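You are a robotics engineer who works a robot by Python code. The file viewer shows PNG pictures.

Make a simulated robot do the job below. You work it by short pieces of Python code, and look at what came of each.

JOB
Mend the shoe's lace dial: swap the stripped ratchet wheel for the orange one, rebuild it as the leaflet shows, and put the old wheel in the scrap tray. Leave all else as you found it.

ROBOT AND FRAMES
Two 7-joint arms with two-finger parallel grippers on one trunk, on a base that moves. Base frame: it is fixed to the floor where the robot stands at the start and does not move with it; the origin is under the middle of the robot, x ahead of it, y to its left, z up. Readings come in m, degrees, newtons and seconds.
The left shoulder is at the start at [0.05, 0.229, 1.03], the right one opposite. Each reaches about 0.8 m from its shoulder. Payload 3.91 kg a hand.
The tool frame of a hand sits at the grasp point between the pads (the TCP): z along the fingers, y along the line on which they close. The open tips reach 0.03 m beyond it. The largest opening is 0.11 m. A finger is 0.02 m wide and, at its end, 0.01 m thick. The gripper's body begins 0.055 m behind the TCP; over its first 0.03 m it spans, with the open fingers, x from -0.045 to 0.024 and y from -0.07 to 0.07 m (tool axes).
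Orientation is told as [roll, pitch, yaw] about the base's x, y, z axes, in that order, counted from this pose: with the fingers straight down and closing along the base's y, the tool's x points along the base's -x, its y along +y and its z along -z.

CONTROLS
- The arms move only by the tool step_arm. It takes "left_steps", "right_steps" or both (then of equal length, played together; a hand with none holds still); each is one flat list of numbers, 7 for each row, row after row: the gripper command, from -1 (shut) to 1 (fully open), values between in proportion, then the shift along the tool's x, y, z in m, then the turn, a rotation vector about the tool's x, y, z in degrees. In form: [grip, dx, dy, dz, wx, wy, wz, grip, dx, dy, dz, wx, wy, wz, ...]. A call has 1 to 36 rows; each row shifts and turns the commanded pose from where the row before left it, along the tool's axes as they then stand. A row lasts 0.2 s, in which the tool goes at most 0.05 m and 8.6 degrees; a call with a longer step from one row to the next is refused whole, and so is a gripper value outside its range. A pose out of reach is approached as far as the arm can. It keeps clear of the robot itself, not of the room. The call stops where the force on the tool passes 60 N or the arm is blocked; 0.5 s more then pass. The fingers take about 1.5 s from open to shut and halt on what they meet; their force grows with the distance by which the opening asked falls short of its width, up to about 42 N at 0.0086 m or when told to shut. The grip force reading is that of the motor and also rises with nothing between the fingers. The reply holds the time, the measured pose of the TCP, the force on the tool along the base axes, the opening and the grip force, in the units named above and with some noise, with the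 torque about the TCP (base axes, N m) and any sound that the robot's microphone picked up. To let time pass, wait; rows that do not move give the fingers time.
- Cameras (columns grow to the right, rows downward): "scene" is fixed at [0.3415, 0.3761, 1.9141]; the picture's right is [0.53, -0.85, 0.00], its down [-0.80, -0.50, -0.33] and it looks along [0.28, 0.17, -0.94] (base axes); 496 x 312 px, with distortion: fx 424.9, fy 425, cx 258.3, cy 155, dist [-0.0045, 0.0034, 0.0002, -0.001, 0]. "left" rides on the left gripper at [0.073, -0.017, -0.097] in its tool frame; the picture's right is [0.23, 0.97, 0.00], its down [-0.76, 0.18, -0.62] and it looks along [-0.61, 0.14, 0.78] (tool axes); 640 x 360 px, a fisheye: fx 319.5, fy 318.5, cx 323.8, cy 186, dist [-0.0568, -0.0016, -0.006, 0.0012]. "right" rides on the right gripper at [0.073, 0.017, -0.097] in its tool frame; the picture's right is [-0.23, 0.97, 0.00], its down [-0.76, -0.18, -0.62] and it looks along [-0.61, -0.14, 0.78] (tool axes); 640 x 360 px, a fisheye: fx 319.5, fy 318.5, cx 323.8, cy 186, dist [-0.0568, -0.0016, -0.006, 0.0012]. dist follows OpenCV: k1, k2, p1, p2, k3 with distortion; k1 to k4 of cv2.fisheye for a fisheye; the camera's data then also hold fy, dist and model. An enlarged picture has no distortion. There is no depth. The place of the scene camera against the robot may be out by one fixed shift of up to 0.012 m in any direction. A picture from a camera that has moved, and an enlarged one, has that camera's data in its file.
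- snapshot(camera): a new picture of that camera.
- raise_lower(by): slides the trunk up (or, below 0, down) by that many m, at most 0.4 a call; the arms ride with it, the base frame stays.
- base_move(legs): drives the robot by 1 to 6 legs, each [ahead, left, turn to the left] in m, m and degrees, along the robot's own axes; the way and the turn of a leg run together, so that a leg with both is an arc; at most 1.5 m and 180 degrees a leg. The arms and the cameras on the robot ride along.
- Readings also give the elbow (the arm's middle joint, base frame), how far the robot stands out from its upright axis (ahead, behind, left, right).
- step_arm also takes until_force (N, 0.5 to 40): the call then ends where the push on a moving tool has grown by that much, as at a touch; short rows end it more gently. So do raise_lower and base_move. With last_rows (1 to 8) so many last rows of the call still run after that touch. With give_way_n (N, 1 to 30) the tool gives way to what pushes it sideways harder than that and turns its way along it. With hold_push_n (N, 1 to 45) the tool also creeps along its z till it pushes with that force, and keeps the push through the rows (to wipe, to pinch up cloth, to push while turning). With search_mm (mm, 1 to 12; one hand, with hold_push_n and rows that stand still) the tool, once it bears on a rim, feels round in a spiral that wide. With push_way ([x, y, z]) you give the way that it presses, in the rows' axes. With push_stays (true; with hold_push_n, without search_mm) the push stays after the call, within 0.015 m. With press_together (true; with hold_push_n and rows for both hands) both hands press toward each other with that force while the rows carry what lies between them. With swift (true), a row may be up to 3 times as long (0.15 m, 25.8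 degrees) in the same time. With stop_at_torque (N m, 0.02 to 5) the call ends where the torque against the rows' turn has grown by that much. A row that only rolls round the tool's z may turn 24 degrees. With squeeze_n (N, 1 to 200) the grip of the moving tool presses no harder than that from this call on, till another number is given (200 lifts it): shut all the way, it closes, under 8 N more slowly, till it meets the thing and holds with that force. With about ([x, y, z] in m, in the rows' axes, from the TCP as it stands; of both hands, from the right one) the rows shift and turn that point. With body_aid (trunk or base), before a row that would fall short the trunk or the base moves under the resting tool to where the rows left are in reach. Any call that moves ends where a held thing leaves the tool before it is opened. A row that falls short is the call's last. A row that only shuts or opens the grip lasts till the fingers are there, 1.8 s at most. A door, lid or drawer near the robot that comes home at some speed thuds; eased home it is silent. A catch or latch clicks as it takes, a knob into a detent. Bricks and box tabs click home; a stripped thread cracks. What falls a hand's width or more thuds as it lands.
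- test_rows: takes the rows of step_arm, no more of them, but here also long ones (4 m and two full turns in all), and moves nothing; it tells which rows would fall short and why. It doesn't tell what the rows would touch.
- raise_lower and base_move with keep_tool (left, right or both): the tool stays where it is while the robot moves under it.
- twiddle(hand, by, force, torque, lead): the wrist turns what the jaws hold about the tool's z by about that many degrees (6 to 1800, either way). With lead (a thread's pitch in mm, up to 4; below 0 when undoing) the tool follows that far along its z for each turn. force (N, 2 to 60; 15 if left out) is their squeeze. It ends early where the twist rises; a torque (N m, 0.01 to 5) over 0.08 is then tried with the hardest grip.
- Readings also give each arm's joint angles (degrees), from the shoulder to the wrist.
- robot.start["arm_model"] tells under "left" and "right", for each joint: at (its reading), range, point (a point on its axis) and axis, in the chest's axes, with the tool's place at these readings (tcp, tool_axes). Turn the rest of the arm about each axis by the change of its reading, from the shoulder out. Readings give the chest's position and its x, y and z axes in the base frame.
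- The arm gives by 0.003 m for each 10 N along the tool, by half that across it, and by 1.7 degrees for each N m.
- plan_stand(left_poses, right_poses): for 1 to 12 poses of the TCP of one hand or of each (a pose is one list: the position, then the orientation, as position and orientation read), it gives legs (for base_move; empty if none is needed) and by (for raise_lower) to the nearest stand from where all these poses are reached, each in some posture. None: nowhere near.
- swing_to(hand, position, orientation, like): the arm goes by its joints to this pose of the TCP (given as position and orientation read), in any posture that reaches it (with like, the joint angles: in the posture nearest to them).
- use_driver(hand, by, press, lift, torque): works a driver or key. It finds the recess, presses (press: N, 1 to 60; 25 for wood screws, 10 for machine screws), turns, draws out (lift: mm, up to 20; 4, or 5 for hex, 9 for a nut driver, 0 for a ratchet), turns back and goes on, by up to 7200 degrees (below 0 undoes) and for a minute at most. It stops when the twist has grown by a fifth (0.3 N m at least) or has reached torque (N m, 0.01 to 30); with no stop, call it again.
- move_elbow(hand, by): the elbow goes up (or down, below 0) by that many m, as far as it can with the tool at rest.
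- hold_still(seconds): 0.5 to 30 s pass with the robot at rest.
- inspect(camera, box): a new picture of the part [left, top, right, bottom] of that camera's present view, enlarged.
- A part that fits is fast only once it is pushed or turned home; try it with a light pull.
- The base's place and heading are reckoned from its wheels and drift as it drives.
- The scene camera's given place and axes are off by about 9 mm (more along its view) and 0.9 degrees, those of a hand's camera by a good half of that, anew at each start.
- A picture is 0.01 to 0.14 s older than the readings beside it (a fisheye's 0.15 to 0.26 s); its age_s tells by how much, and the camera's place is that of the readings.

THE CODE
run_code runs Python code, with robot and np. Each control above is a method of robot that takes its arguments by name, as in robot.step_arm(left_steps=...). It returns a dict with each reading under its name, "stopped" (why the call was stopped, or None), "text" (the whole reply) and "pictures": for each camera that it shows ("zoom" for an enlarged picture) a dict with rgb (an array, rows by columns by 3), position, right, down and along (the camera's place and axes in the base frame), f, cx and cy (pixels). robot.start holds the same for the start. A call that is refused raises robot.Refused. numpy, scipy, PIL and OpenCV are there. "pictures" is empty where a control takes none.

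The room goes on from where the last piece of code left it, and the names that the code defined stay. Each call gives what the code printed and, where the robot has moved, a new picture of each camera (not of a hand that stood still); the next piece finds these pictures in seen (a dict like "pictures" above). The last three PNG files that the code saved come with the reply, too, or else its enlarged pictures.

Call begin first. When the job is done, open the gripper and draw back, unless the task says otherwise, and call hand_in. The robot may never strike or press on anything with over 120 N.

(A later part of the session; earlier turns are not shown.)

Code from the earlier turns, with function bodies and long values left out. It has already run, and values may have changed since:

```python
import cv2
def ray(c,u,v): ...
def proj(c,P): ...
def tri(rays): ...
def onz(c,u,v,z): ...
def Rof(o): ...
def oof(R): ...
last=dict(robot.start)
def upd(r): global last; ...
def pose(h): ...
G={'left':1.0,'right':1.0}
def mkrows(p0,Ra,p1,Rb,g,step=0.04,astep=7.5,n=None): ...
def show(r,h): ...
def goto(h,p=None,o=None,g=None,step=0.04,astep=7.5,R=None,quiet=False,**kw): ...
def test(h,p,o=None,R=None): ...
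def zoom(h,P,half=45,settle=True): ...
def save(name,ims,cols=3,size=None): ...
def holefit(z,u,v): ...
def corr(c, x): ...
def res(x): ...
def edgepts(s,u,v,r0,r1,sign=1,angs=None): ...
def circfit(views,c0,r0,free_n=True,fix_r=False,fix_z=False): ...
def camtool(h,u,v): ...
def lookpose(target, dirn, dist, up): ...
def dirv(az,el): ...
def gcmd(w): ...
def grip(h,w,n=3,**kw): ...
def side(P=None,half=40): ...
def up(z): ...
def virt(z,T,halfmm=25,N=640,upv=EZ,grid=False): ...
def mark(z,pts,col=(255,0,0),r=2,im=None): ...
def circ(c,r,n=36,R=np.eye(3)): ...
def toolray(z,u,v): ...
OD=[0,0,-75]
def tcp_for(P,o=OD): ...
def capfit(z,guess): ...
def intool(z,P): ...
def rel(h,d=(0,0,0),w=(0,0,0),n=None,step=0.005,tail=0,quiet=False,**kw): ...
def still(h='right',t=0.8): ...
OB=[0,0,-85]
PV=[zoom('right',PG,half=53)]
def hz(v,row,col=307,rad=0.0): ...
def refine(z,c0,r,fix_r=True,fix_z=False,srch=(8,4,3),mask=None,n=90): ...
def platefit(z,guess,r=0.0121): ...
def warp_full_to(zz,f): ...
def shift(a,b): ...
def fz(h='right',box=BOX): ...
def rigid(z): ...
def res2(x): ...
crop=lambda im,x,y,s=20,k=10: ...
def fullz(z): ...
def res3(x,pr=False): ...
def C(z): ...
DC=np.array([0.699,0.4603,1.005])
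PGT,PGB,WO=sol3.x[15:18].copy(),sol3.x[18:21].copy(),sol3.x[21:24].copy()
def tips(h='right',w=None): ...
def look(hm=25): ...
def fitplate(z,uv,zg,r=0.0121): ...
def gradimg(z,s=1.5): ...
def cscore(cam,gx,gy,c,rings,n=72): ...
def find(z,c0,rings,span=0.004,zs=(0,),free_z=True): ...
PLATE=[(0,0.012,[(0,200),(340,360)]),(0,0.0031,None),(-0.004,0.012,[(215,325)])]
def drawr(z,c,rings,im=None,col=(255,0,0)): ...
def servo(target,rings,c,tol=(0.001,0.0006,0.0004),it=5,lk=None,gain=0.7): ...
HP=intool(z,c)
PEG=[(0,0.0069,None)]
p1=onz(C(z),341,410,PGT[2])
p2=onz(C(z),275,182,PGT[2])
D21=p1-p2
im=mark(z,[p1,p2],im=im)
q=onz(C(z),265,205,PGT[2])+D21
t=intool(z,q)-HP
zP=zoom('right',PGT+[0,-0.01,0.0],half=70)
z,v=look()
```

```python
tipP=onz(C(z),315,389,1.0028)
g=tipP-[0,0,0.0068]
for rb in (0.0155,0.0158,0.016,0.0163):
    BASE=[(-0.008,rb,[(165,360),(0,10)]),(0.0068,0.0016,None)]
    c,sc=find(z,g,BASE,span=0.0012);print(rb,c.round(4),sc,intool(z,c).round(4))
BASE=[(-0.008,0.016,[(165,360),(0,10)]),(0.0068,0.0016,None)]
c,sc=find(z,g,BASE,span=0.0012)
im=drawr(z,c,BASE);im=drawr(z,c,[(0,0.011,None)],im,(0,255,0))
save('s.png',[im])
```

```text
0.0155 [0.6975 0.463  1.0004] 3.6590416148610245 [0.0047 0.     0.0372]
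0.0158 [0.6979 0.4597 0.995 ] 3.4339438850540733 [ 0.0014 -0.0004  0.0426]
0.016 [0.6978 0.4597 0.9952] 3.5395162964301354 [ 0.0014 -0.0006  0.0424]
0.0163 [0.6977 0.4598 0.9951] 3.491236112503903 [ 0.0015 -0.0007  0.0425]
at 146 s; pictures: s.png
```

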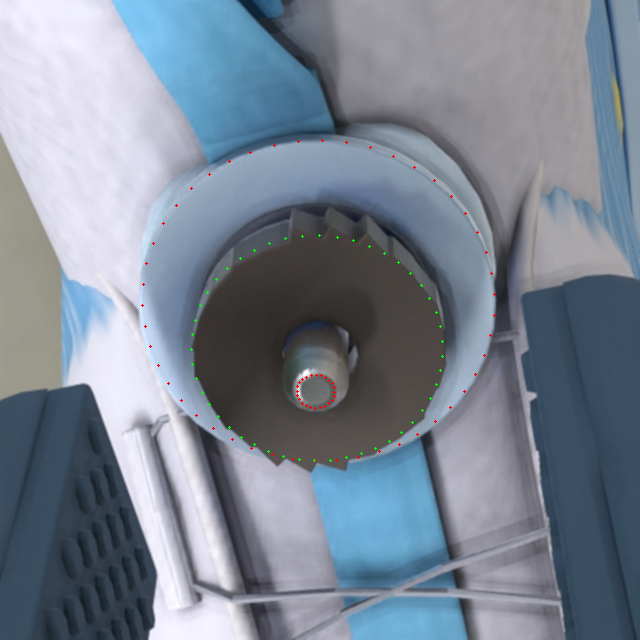

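```python
r=rel('right',(0.0005,-0.0003,0.014),step=0.002,until_force=4)
z,v=look()
c,sc=find(z,np.array([0.698,0.4597,0.9965]),BASE,span=0.003,free_z=False);print(c.round(4),sc,intool(z,c).round(4))
im=drawr(z,c,BASE);im=drawr(z,c,[(0,0.011,None)],im,(0,255,0))
save('s.png',[im,v])
```

```text
right p [0.6989 0.4598 1.0225] o [0.1, 0.2, -75.1] F [0.2, -0.8, -0.5] M [-0.01, 0.01, 0.0] w 0.0334 gf 0.1 stopped: None
   > right joints allow a turn about the tool's z of: [210.0, -150.0]
[0.6985 0.4605 0.9965] 3.6963361527787306 [ 0.0007 -0.0002  0.0262]
at 148 s; pictures: scene, right, s.png
```

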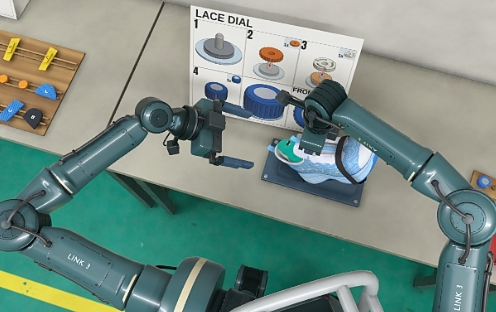

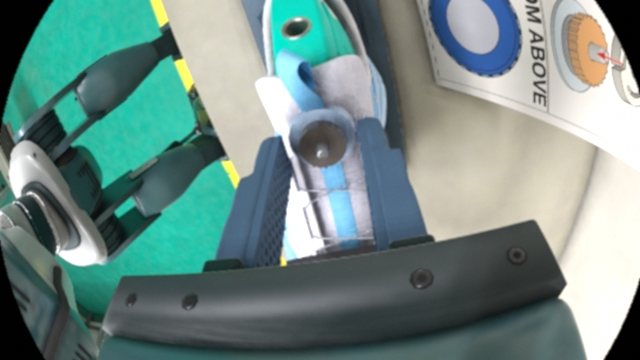

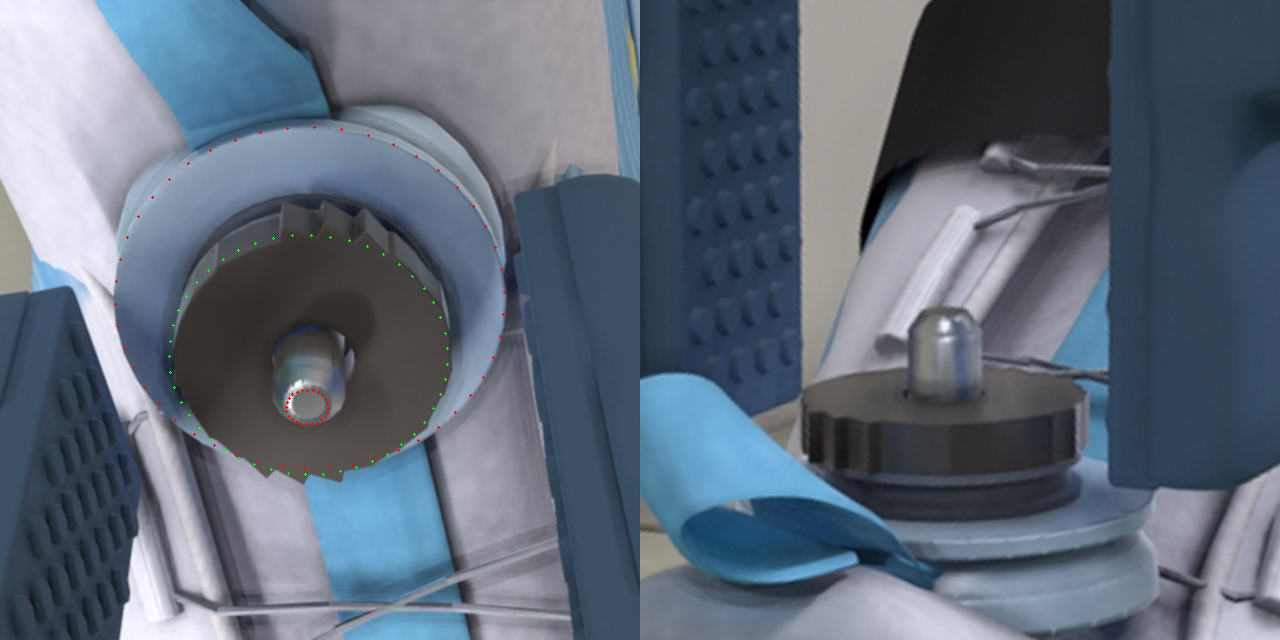

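```python
G['right']=-1
r=upd(robot.step_arm(right_steps=[-1,0,0,0,0,0,0]*4,squeeze_n=12));show(r,'right')
still()
zOld,v0=look()
r=rel('right',(0,0,-0.004),step=0.001,until_force=6)
z,v=look()
save('s.png',[v0,z,v])
```

```text
right p [0.6987 0.4597 1.0228] o [0.2, 0.2, -75.1] F [0.3, -0.3, 0.1] M [0.0, 0.02, -0.02] w 0.0222 gf 11.6 stopped: None
   > right joints allow a turn about the tool's z of: [210.0, -150.0]
right p [0.6987 0.4597 1.0228] o [0.2, 0.2, -75.0] F [0.3, 0.0, -1.2] M [0.01, -0.03, 0.0] w 0.0222 gf 11.4 stopped: None
right p [0.6987 0.4593 1.0268] o [0.2, 0.0, -75.1] F [1.4, -1.3, -0.5] M [-0.1, -0.06, 0.02] w 0.0222 gf 11.8 stopped: None
   > right joints allow a turn about the tool's z of: [210.0, -150.0]
at 154 s; pictures: scene, right, s.png
```

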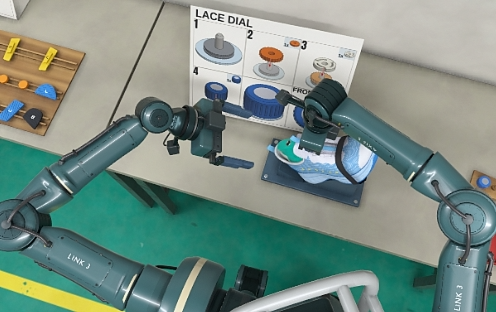

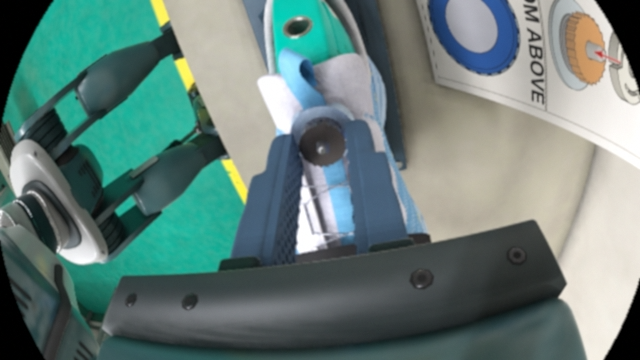

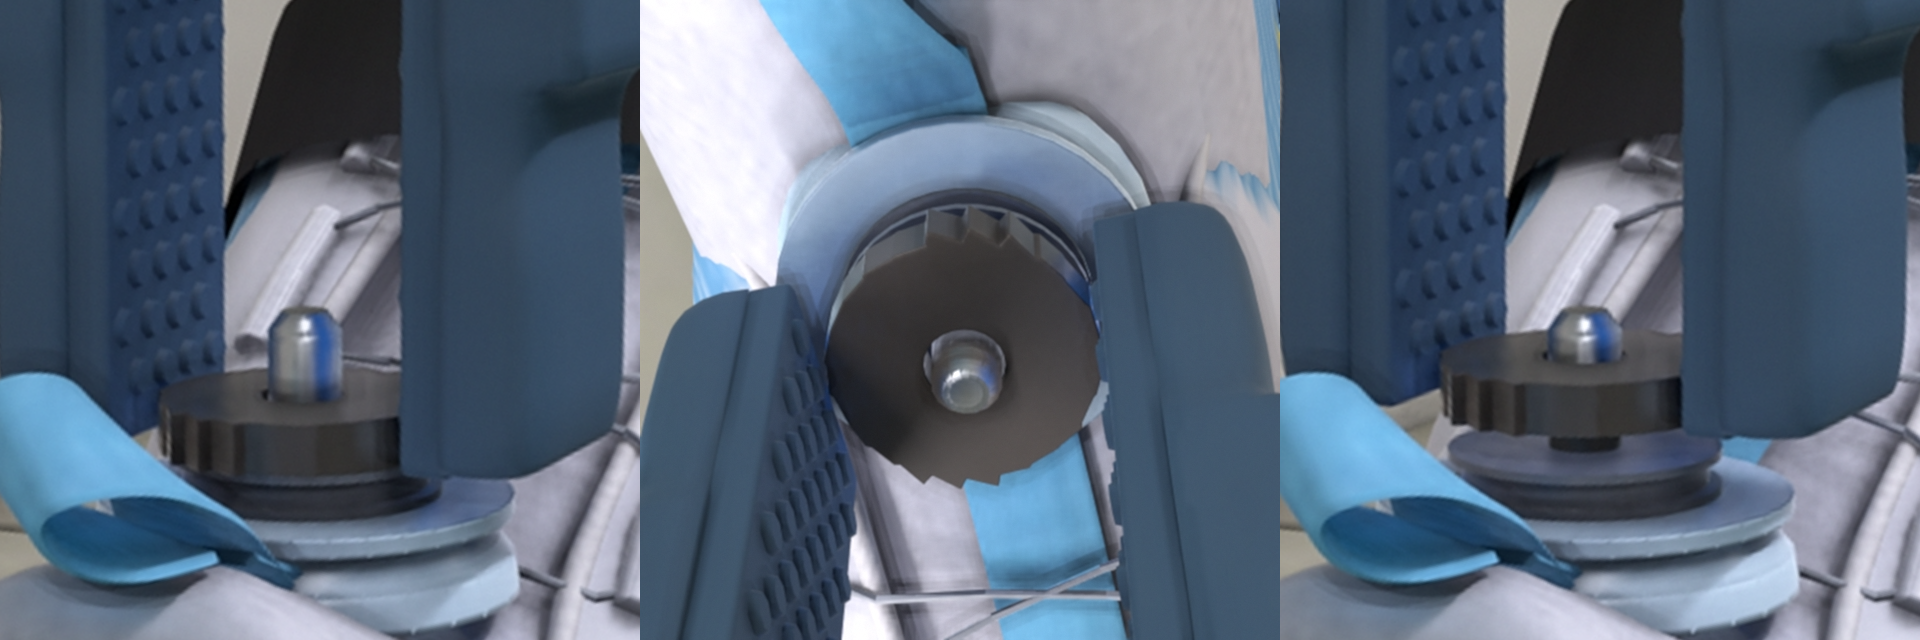

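```python
r=rel('right',(0,0,-0.014),step=0.002,until_force=6)
zRef,vRef=look()
r=goto('right',[0.70,0.459,1.14],OD,step=0.025)
f=fullz(PV[0]);f['hand']='right'
TC=np.array([onz(C(f),*uv,0.82) for uv in [(100,77),(50,148),(138,236),(194,181)]]);print(TC.round(3),TC.mean(0))
tc=TC.mean(0)
OT=[0,0,-75]
r=goto('right',[tc[0],tc[1],1.12],OT,step=0.03)
r=goto('right',[tc[0],tc[1],0.90],OT,step=0.025)
save('s.png',[zRef,vRef])
```

```text
right p [0.6973 0.4596 1.0411] o [0.2, 0.2, -75.0] F [0.4, 0.0, 0.4] M [-0.01, 0.0, -0.06] w 0.0222 gf 11.5 stopped: None
   > right joints allow a turn about the tool's z of: [210.0, -150.0]
right p [0.6995 0.4608 1.1412] o [-0.1, -0.3, -75.1] F [0.7, 0.2, -0.2] M [0.01, -0.01, 0.0] w 0.0222 gf 10.6 stopped: None
   > right joints allow a turn about the tool's z of: [210.0, -140.0]
[[ 0.802  0.048  0.82 ]
 [ 0.706  0.013  0.82 ]
 [ 0.757 -0.095  0.82 ]
 [ 0.844 -0.045  0.82 ]] [ 0.7774744  -0.01982165  0.82      ]
right p [ 0.78   -0.0218  1.1178] o [0.1, 0.1, -75.1] F [0.9, 0.6, 0.1] M [0.01, -0.04, -0.01] w 0.0222 gf 11.6 stopped: None
   > right joints allow a turn about the tool's z of: [240.0, -110.0]
right p [ 0.7752 -0.0182  0.8997] o [0.0, -0.2, -75.1] F [-0.5, -0.4, -0.2] M [-0.01, 0.0, 0.02] w 0.0222 gf 11.8 stopped: None
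   > right joints allow a turn about the tool's z of: [230.0, -110.0]
at 163 s; pictures: scene, right, s.png
```

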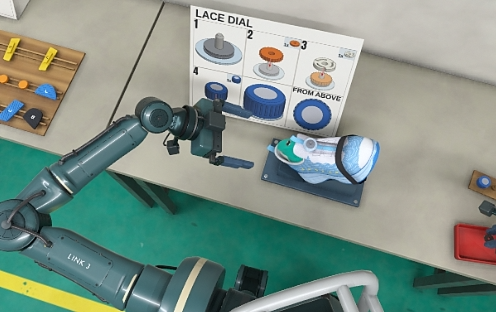

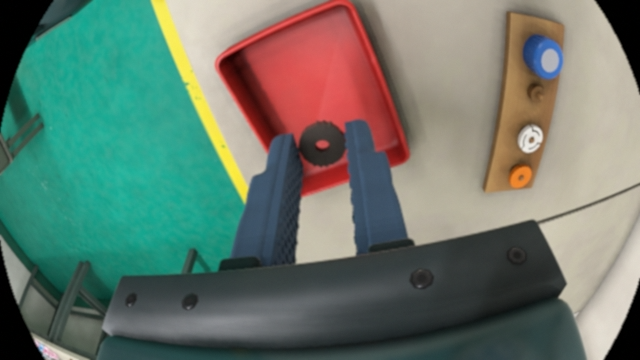

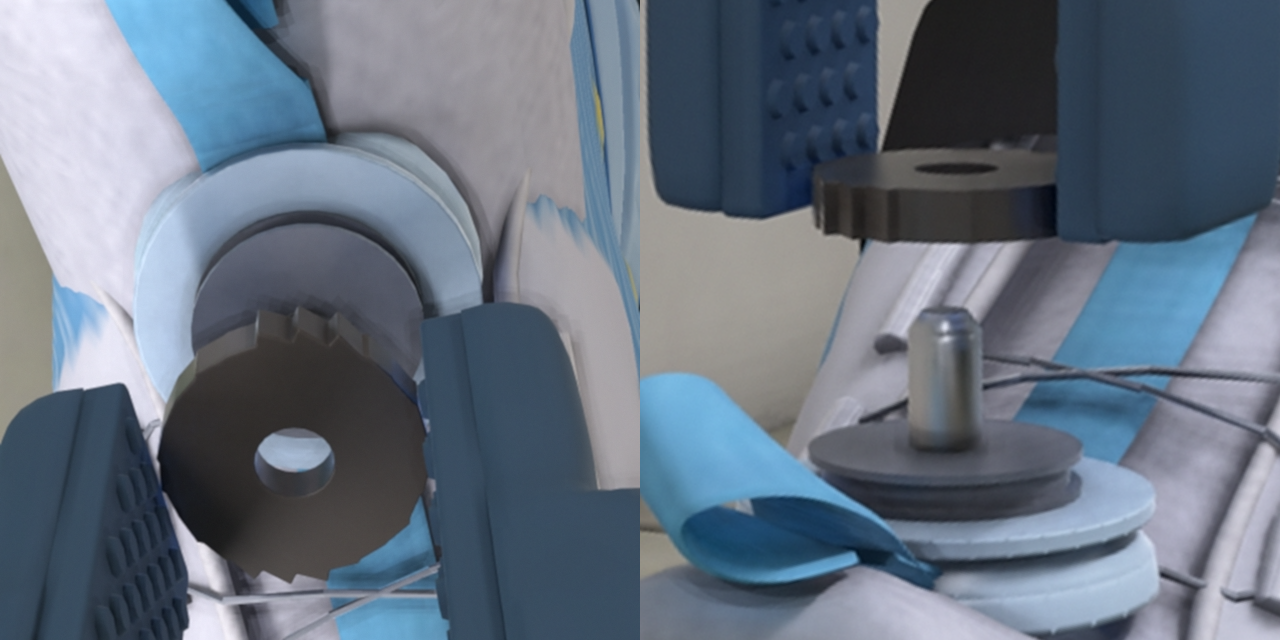

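```python
z=zoom('right',[tc[0],tc[1],0.81],half=60);f=fullz(z);f['hand']='right'
f0=fullz(PV[0]);f0['hand']='right'
K=[tri([ray(C(f),*a),ray(C(f0),*b)]) for a,b in [((216,62),(50,148)),((410,155),(194,181))]];print(K)
tc=(K[0][0]+K[1][0])/2;print(tc)
r=goto('right',[tc[0],tc[1],0.85],OT,step=0.01,until_force=3)
r=rel('right',(0,0,0.03),step=0.002,until_force=2.5)
still()
```

```text
[(array([0.71189031, 0.01260883, 0.82407671]), [0.0015, 0.0015]), (array([ 0.83702126, -0.05493303,  0.81152583]), [0.0036, 0.0036])]
[ 0.77445578 -0.0211621   0.81780127]
right p [ 0.7745 -0.0214  0.8489] o [0.1, -0.1, -75.0] F [0.7, -0.4, 0.6] M [0.05, 0.01, -0.01] w 0.0222 gf 11.0 stopped: None
   > right joints allow a turn about the tool's z of: [230.0, -110.0]
right p [ 0.7741 -0.0231  0.8344] o [0.1, -0.1, -75.1] F [0.3, 0.2, 1.0] M [0.0, -0.01, -0.01] w 0.0222 gf 11.2 stopped: stopped in row 10 (right hand): the force on the tool changed by as much as was asked; the commanded pose now lies on the row's line, as far along as the tool got
   > right joints allow a turn about the tool's z of: [230.0, -110.0]
   > stopped in row 10 (right hand): the force on the tool changed by as much as was asked; the commanded pose now lies on the row's line, as far along as the tool got
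right p [ 0.774  -0.0232  0.8344] o [0.1, -0.1, -75.1] F [0.7, 0.7, 1.3] M [-0.01, 0.02, 0.0] w 0.0222 gf 11.4 stopped: None
at 169 s; pictures: scene, right, 372_zoom.png
```

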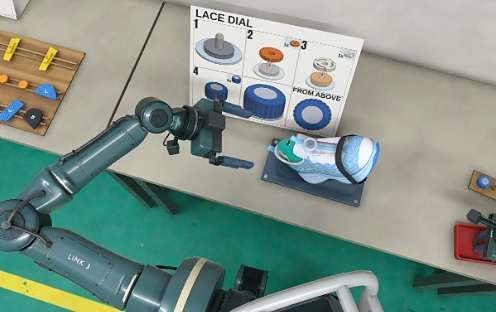

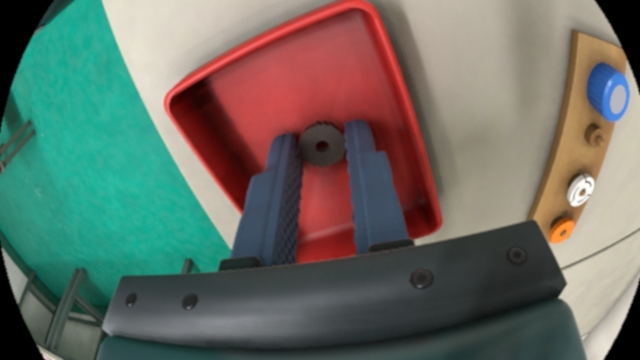

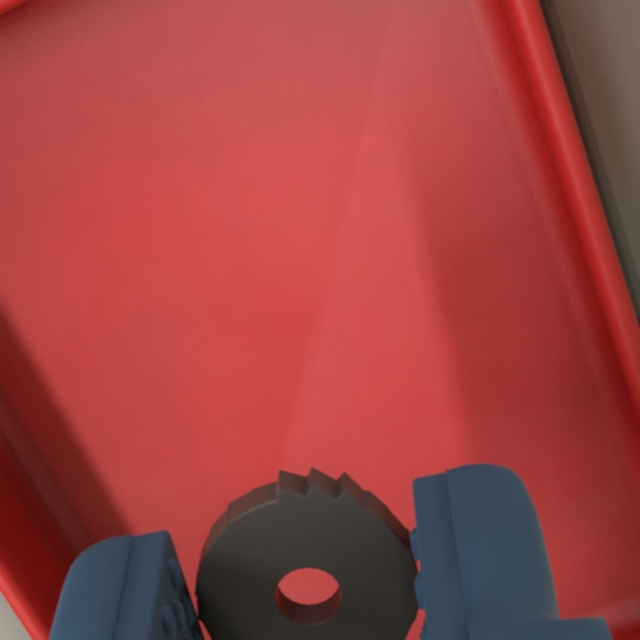

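```python
r=grip('right',0.033)
r=rel('right',(0,0,-0.07),step=0.01)
zT=zoom('right',[tc[0],tc[1],0.805],half=80)
r=goto('right',WO+[0,0,0.075],OB,step=0.03)
r=goto('right',WO+[0,0,0.042],OB,step=0.01)
z=zoom('right',WO,half=53)
save('s.png',[zT,z])
```

```text
right p [ 0.7741 -0.0232  0.8344] o [0.1, 0.2, -74.8] F [-0.1, 0.6, 0.8] M [0.0, 0.0, 0.0] w 0.0331 gf 0.1 stopped: None
   > right joints allow a turn about the tool's z of: [230.0, -110.0]
right p [ 0.7745 -0.023   0.9058] o [0.1, 0.2, -74.8] F [0.0, 0.3, -0.6] M [-0.02, -0.02, -0.02] w 0.0331 gf 0.1 stopped: None
   > right joints allow a turn about the tool's z of: [230.0, -110.0]
right p [ 0.9448 -0.0718  0.8927] o [-0.3, 0.1, -84.9] F [-0.2, -0.3, -0.3] M [0.03, 0.04, -0.01] w 0.0331 gf 0.1 stopped: None
   > right joints allow a turn about the tool's z of: [260.0, -90.0]
right p [ 0.945  -0.0706  0.8606] o [0.1, -0.1, -85.1] F [0.7, -0.3, 0.1] M [0.01, -0.02, 0.0] w 0.0331 gf 0.0 stopped: None
   > right joints allow a turn about the tool's z of: [260.0, -90.0]
at 177 s; pictures: scene, right, s.png
```

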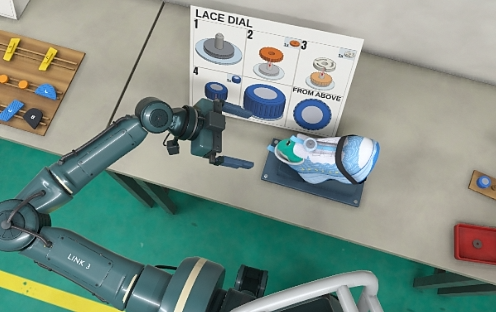

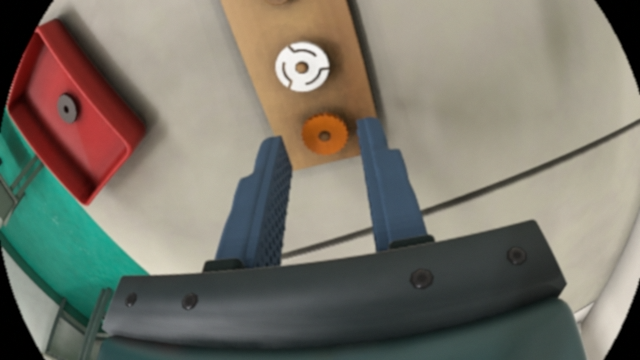

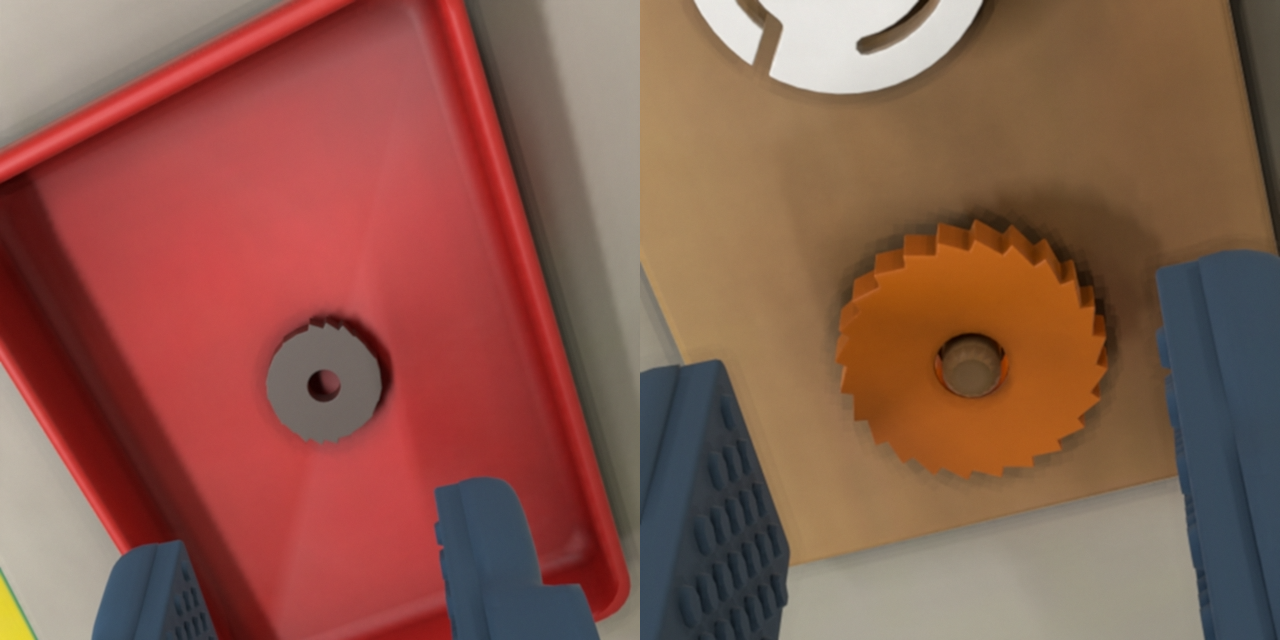

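```python
def wheelfit(z,guess,r=0.012,fix_z=False):
    hsv=cv2.cvtColor(np.ascontiguousarray(z['rgb']),cv2.COLOR_RGB2HSV).astype(float)
    m=((hsv[...,0]>4)&(hsv[...,0]<19)&(hsv[...,1]>175)&(hsv[...,2]>70)).astype(np.uint8)
    cs,_=cv2.findContours(m,cv2.RETR_EXTERNAL,cv2.CHAIN_APPROX_NONE);k=max(cs,key=cv2.contourArea)
    hull=cv2.approxPolyDP(cv2.convexHull(k),1.5,True)[:,0].astype(float);cc=hull.mean(0)
    g=onz(C(z),*np.array(cv2.fitEllipse(k)[0])+[0,10],guess[2])
    c,sc=find(z,g,[(0,0.0031,None)],span=0.0016,free_z=False)
    uv=proj(C(z),c);low=[p for p in hull if p[1]>uv[1]-10]
    rr=np.array([np.linalg.norm(onz(C(z),*p,c[2])-c) for p in low])
    return c,np.median(rr),rr
c,rr,al=wheelfit(z,WO);print(c,intool(z,c).round(4),rr,(al*1000).round(1))
z2=zoom('right',PGT+[0,0,-0.002],half=53,settle=False)
cp,sc=find(z2,PGB+[0,0,0.004],PLATE,span=0.003);print('plate',cp,intool(z2,cp).round(4),sc)
save('s.png',[drawr(z,c,[(0,0.0031,None),(0,rr,None)],None,(0,255,0)),drawr(z2,cp,PLATE)])
```

```text
[ 0.94555681 -0.07224123  0.81878341] [-0.002   0.0004  0.0416] 0.011917097404141104 [12.  11.9 11.9 11.9 11.9 11.9 11.9 11.9 11.9 11.9 11.8 11.8 11.8]
plate [ 0.94077386 -0.03461758  0.81927371] [ 0.0359 -0.0011  0.0411] 6.378934689239902
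at 177 s; pictures: s.png
```

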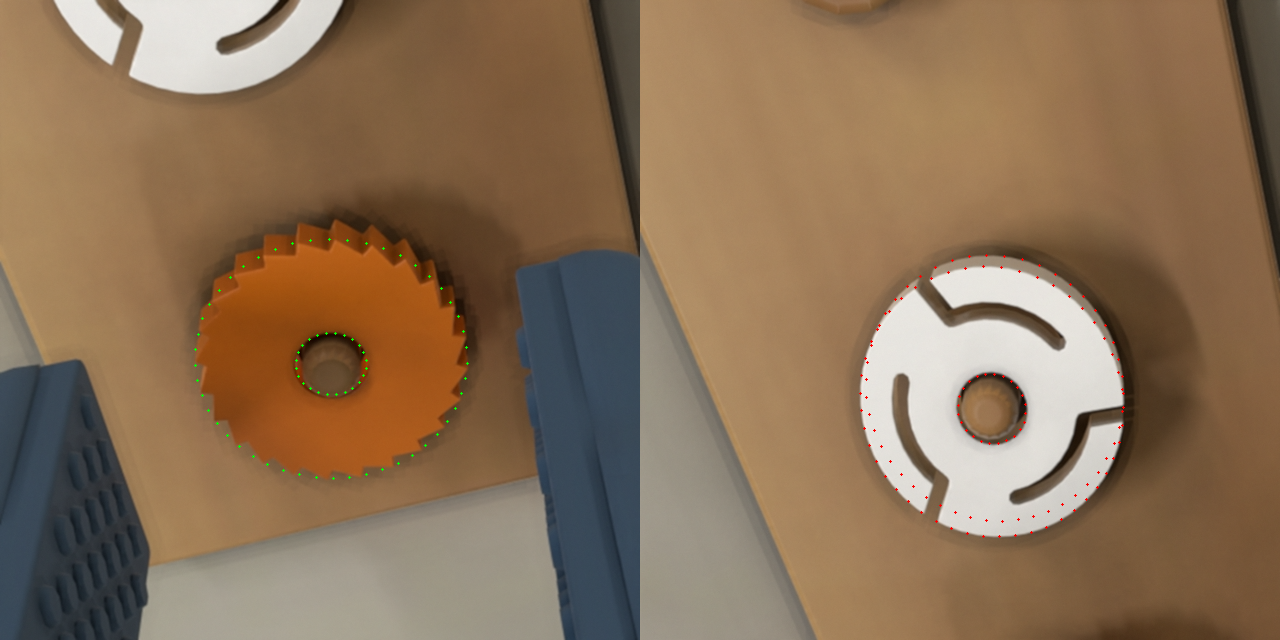

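```python
def meas_wheel():
    z2=zoom('right',PGT+[0,0,-0.002],half=53)
    cp,sc=find(z2,np.array([0.9405,-0.0346,0.819]),PLATE,span=0.003)
    z=zoom('right',WO,half=53,settle=False)
    c,rr,al=wheelfit(z,np.array([WO[0],WO[1],cp[2]]));t=intool(z,c)
    print('wheel in tool',(t*1000).round(1),'r',round(rr*1000,2),'plate score',round(sc,1),last['right_position'])
    return z,c,t
r=rel('right',(-0.0025,0.0002,0.0155),step=0.002,until_force=3)
z,c,t=meas_wheel()
for i in range(3):
    e=t-[0.0005,0.0002,0.0253]
    if np.all(np.abs(e)<[0.0015,0.0006,0.0007]): break
    rel('right',e*0.7,quiet=True,until_force=3);z,c,t=meas_wheel()
save('s.png',[drawr(z,c,[(0,0.0031,None),(0,0.012,None)],None,(0,255,0))])
```

```text
right p [ 0.9462 -0.074   0.8465] o [0.0, -0.1, -85.0] F [0.0, -1.1, -0.4] M [0.01, 0.03, -0.02] w 0.0331 gf 0.0 stopped: None
   > right joints allow a turn about the tool's z of: [260.0, -80.0]
wheel in tool [ 1.5  0.7 26.8] r 11.5 plate score 6.1 [0.946, -0.0742, 0.8465]
wheel in tool [ 1.2  0.8 25.9] r 11.88 plate score 6.2 [0.9448, -0.0732, 0.8442]
wheel in tool [ 0.7 -0.  24.9] r 11.89 plate score 6.1 [0.9467, -0.072, 0.844]
at 181 s; pictures: scene, right, s.png
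```

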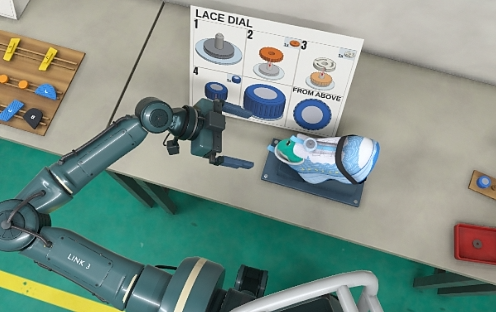

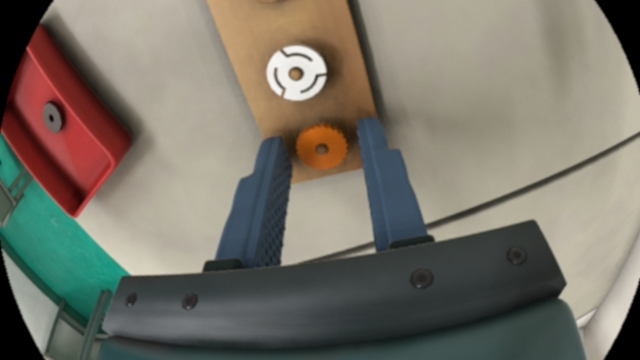

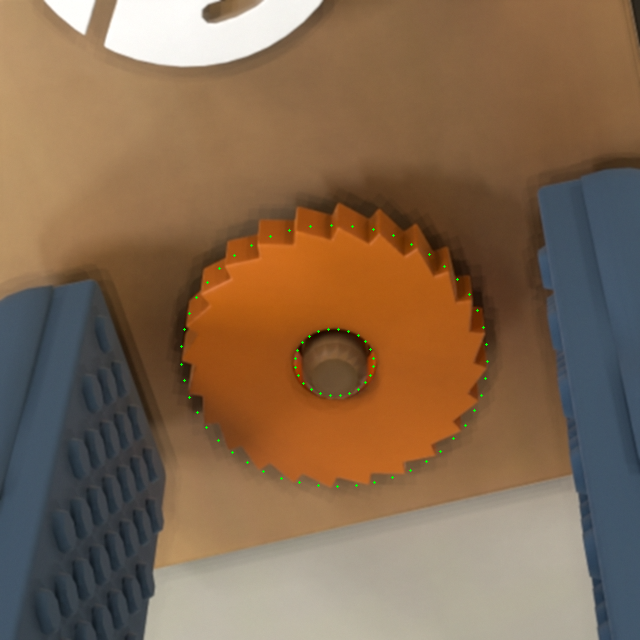

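```python
G['right']=-1
r=upd(robot.step_arm(right_steps=[-1,0,0,0,0,0,0]*4,squeeze_n=14));show(r,'right')
still()
r=rel('right',(0,0,-0.012),step=0.0015,until_force=6)
r=rel('right',(0,0,-0.03),step=0.006)
p,R=pose('right');g=p+R@[0.0007,0.0002,0.0251]
z=zoom('right',g,half=53)
c,rr,al=wheelfit(z,g);HW=intool(z,c);print(HW.round(4),rr)
save('s.png',[drawr(z,c,[(0,0.0031,None),(0,0.012,None)],None,(0,255,0))])
```

```text
right p [ 0.9468 -0.072   0.8441] o [0.0, -0.1, -85.0] F [0.3, 1.3, -0.3] M [0.0, 0.01, -0.01] w 0.0224 gf 11.5 stopped: None
   > right joints allow a turn about the tool's z of: [260.0, -80.0]
right p [ 0.9467 -0.072   0.8441] o [0.0, -0.1, -85.0] F [-0.9, 0.1, 0.2] M [0.02, 0.0, 0.02] w 0.0224 gf 12.4 stopped: None
right p [ 0.9478 -0.0709  0.8567] o [0.0, -0.1, -85.0] F [-0.6, 0.2, -0.6] M [-0.02, -0.03, 0.05] w 0.0224 gf 11.9 stopped: None
   > right joints allow a turn about the tool's z of: [260.0, -80.0]
right p [ 0.9468 -0.0709  0.8865] o [0.0, -0.1, -85.0] F [-0.4, 0.2, 0.0] M [-0.03, 0.03, -0.01] w 0.0224 gf 11.7 stopped: None
   > right joints allow a turn about the tool's z of: [260.0, -90.0]
[0.0004 0.0004 0.0255] 0.011770072820124013
at 188 s; pictures: scene, right, s.png
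```

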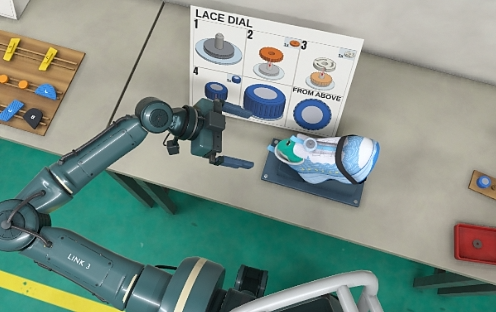

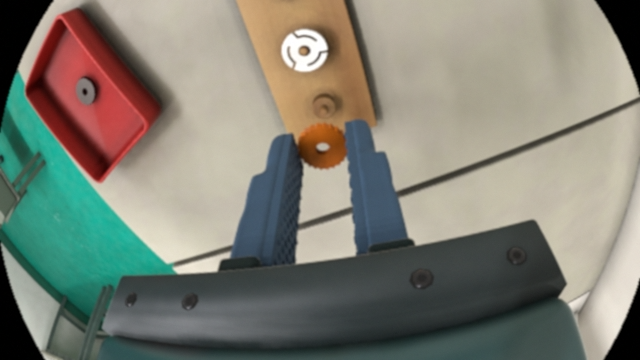

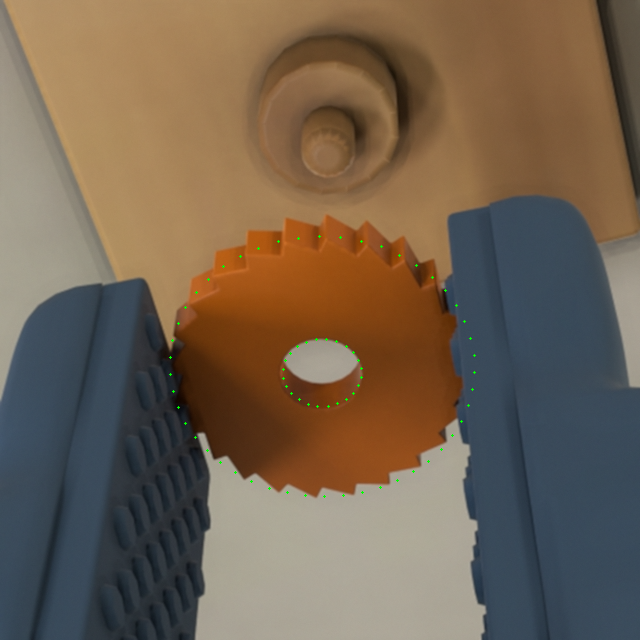

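```python
r=goto('right',[0.92,0.0,1.12],OB,step=0.03)
r=goto('right',[0.70,0.459,1.13],OD,step=0.03)
r=goto('right',[0.6987,0.4597,1.065],OD,step=0.015)
z0=zoom('right',DC-[0,0,0.006],half=53)
r=rel('right',(0,0,0.024),step=0.003,until_force=3)
z,v=look()
save('s.png',[z0,z,v])
```

```text
right p [ 9.1940e-01 -1.1000e-03  1.1202e+00] o [0.0, -0.1, -85.0] F [-0.5, 0.4, 0.3] M [0.0, -0.03, 0.02] w 0.0224 gf 11.8 stopped: None
   > right joints allow a turn about the tool's z of: [250.0, -100.0]
right p [0.7004 0.4585 1.1285] o [0.1, 0.3, -75.1] F [0.0, -1.4, 0.7] M [0.0, 0.01, -0.02] w 0.0224 gf 11.8 stopped: None
   > right joints allow a turn about the tool's z of: [210.0, -140.0]
right p [0.6976 0.4621 1.066 ] o [0.3, -0.3, -75.1] F [-0.4, 0.8, -0.9] M [-0.01, -0.04, 0.01] w 0.0224 gf 12.2 stopped: None
   > right joints allow a turn about the tool's z of: [210.0, -150.0]
right p [0.6973 0.4603 1.0423] o [0.4, -0.3, -75.1] F [-0.3, 0.2, -0.1] M [0.01, 0.02, 0.0] w 0.0224 gf 11.8 stopped: None
   > right joints allow a turn about the tool's z of: [210.0, -150.0]
at 198 s; pictures: scene, right, s.png
```

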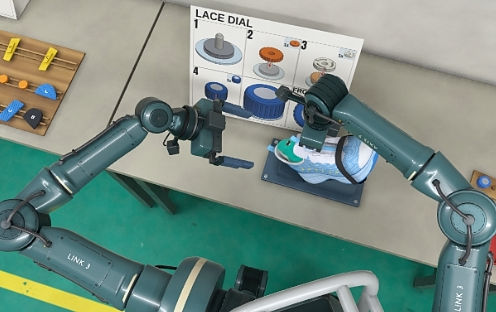

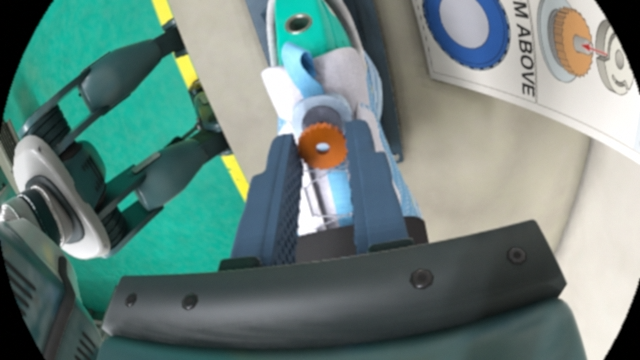

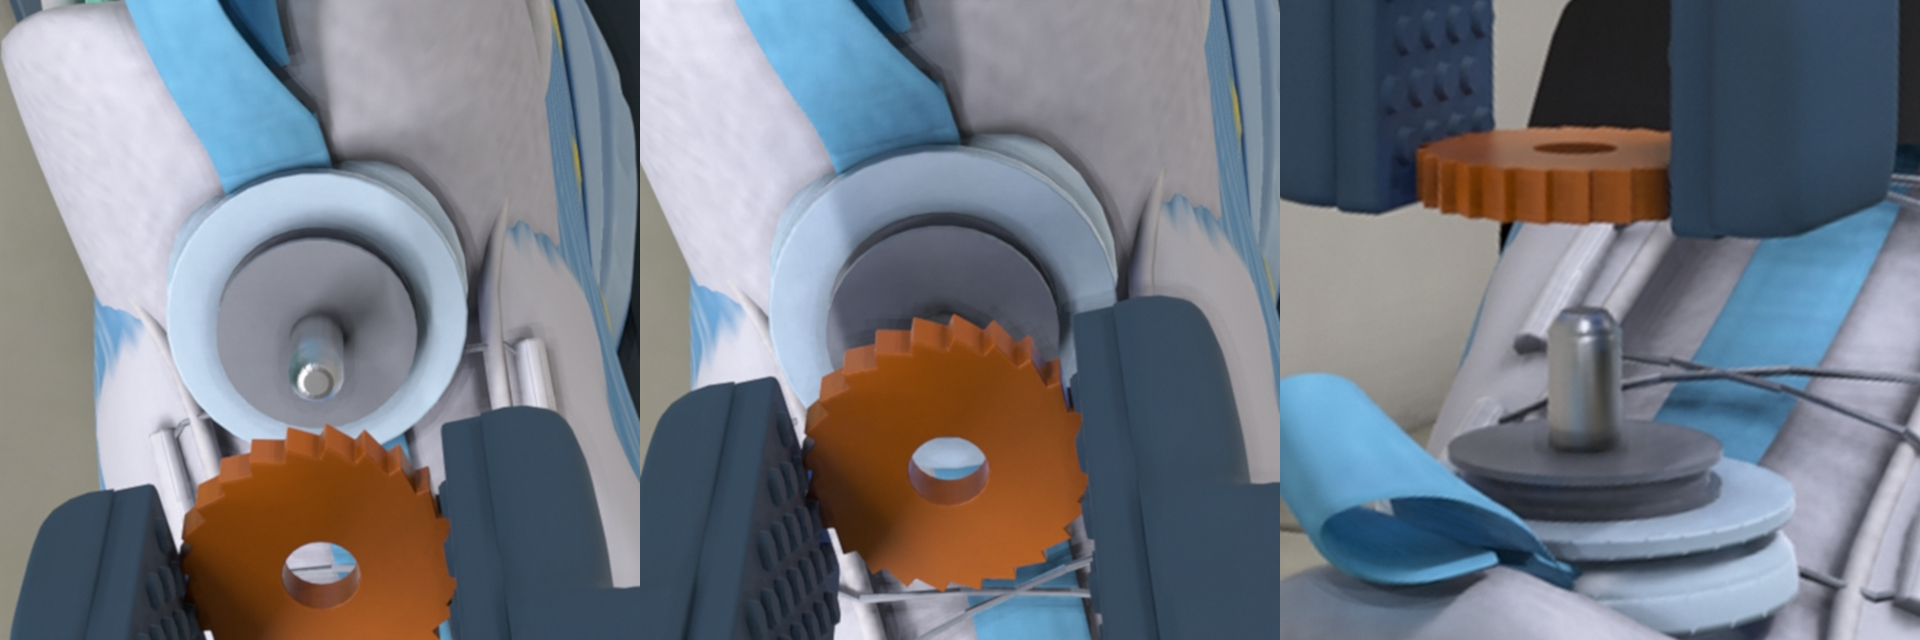

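```python
zs=z0['tp'][2]-0.0728
g=onz(C(z0),317,333,zs)
cs,rs,e=refine(z0,g,0.0105,fix_z=True,fix_r=False,srch=(8,4,3));print('spool',intool(z0,cs).round(4),rs,e)
cb,rb,e=refine(z0,g-[0,0,0.004],0.016,fix_z=True,fix_r=False,srch=(6,4,3),mask=[(120,360),(0,60)]);print('base',intool(z0,cb).round(4),rb,e)
print('tip',intool(z0,onz(C(z0),315,381,zs+0.0108)).round(4))
SP=[(0,rs,[(190,350)]),(-0.004,rb,[(170,350)])]
def spoolmeas(z,ztool):
    g=z['tp']+z['tR']@[0,0,ztool]
    c,sc=find(z,g,SP,span=0.004,free_z=False);return c,sc
c,sc=spoolmeas(z,0.0491);print('now',intool(z,c).round(4),sc)
cw,rr,_=wheelfit(z,z['tp']+z['tR']@HW);print('wheel',intool(z,cw).round(4),rr)
# the same measure on the old wheel while it was still on the post
cr,sc=find(zOld,zOld['tp']+zOld['tR']@[0,0,0.0295],[(-0.004,rb,[(190,350)])],span=0.003,free_z=False);print('old grip',intool(zOld,cr).round(4))
save('s.png',[drawr(z0,cs,SP),drawr(z,c,SP)])
```

```text
spool [ 0.0001 -0.0009  0.0728] 0.010601631361771696 0.1308800320458018
base [-0.0002 -0.0011  0.0768] 0.016027150338197536 0.10176641127136275
tip [ 0.0003 -0.0008  0.062 ]
now [ 0.0001 -0.0005  0.0491] 3.454104907495168
wheel [0.0004 0.0002 0.0255] 0.011801418710309264
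old grip [0.0011 0.0001 0.0295]
at 198 s; pictures: s.png
```

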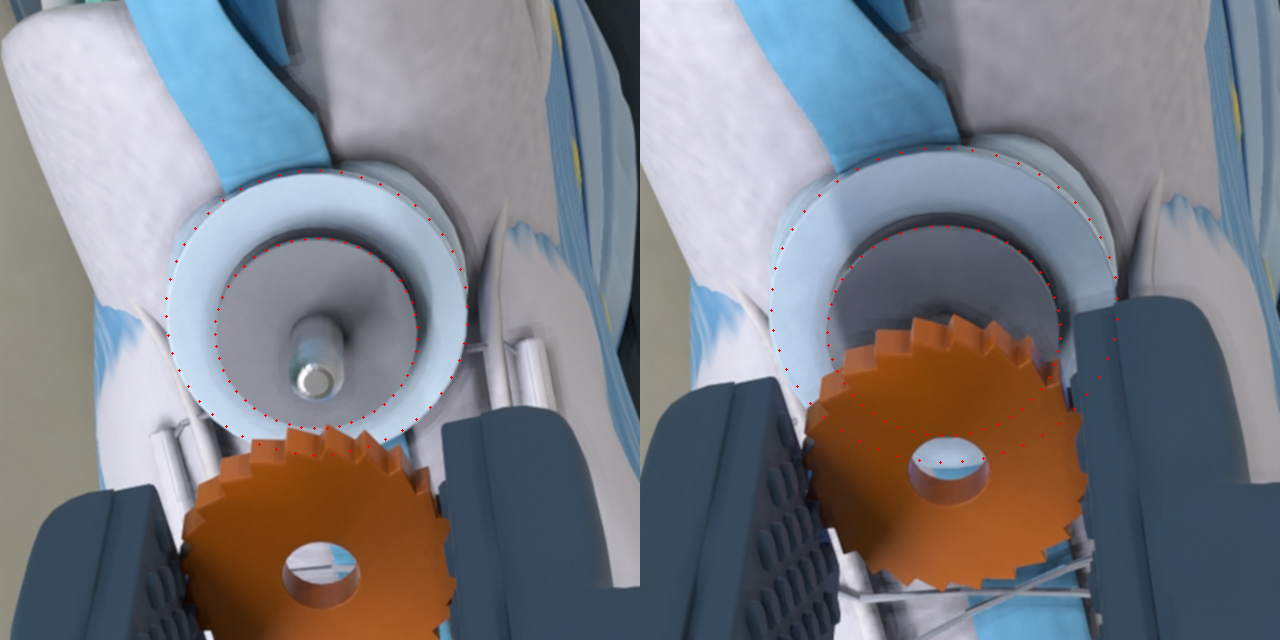

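```python
r=rel('right',(-0.0002,-0.0004,0.007),step=0.001,until_force=3)
z,v=look()
save('s.png',[z,v])
```

```text
right p [0.6976 0.4596 1.0348] o [0.3, -0.3, -75.1] F [-0.2, -0.7, -0.5] M [-0.03, -0.01, -0.01] w 0.0224 gf 11.9 stopped: None
   > right joints allow a turn about the tool's z of: [210.0, -150.0]
at 200 s; pictures: scene, right, s.png
```

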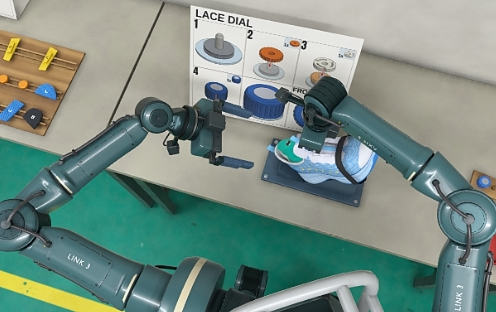

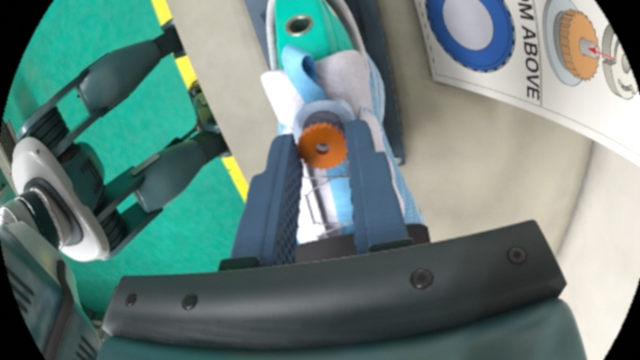

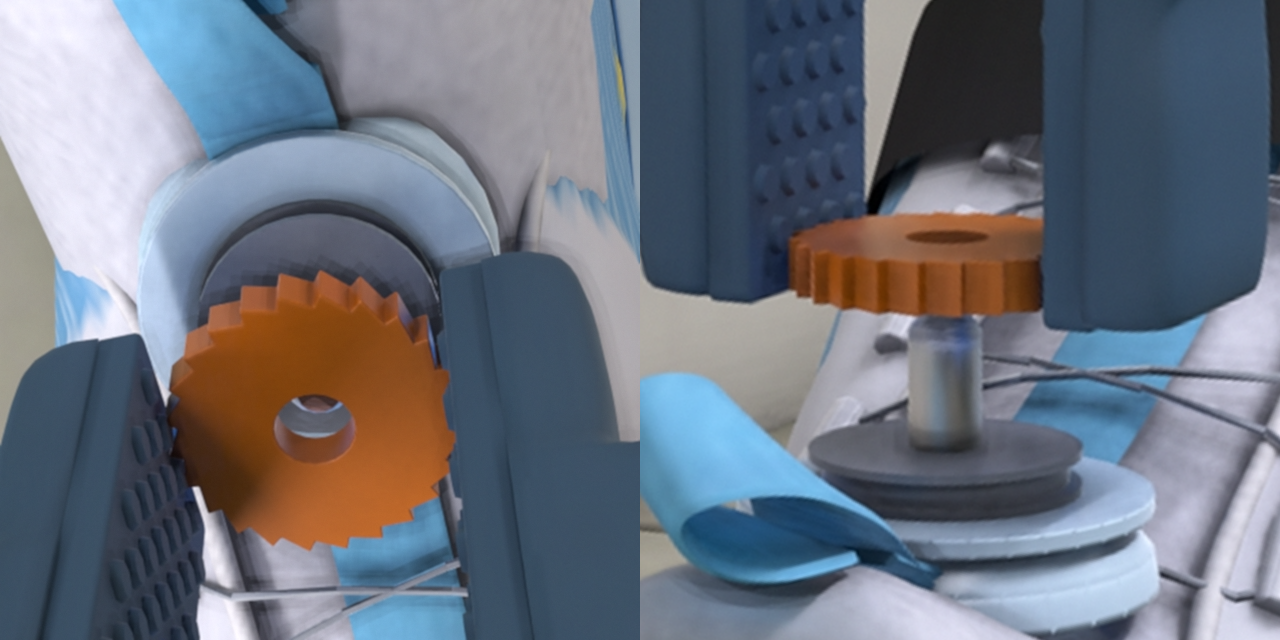

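```python
c,sc=spoolmeas(z,0.0253+(447-237)/12.8/0.98/1000);e=intool(z,c)-HW;print(e.round(4),sc)
if np.hypot(e[0],e[1])<0.0012:
    r=rel('right',(e[0]*0.5,e[1]*0.5,0.006),step=0.0008,until_force=3)
z,v=look()
save('s.png',[z,v])
```

```text
[-0.      0.0001  0.0165] 3.5572630612322524
right p [0.6979 0.4613 1.028 ] o [0.3, -0.3, -75.1] F [-0.2, -0.4, -0.3] M [-0.01, 0.0, -0.01] w 0.0224 gf 12.3 stopped: None
   > right joints allow a turn about the tool's z of: [210.0, -150.0]
at 203 s; pictures: scene, right, s.png
```

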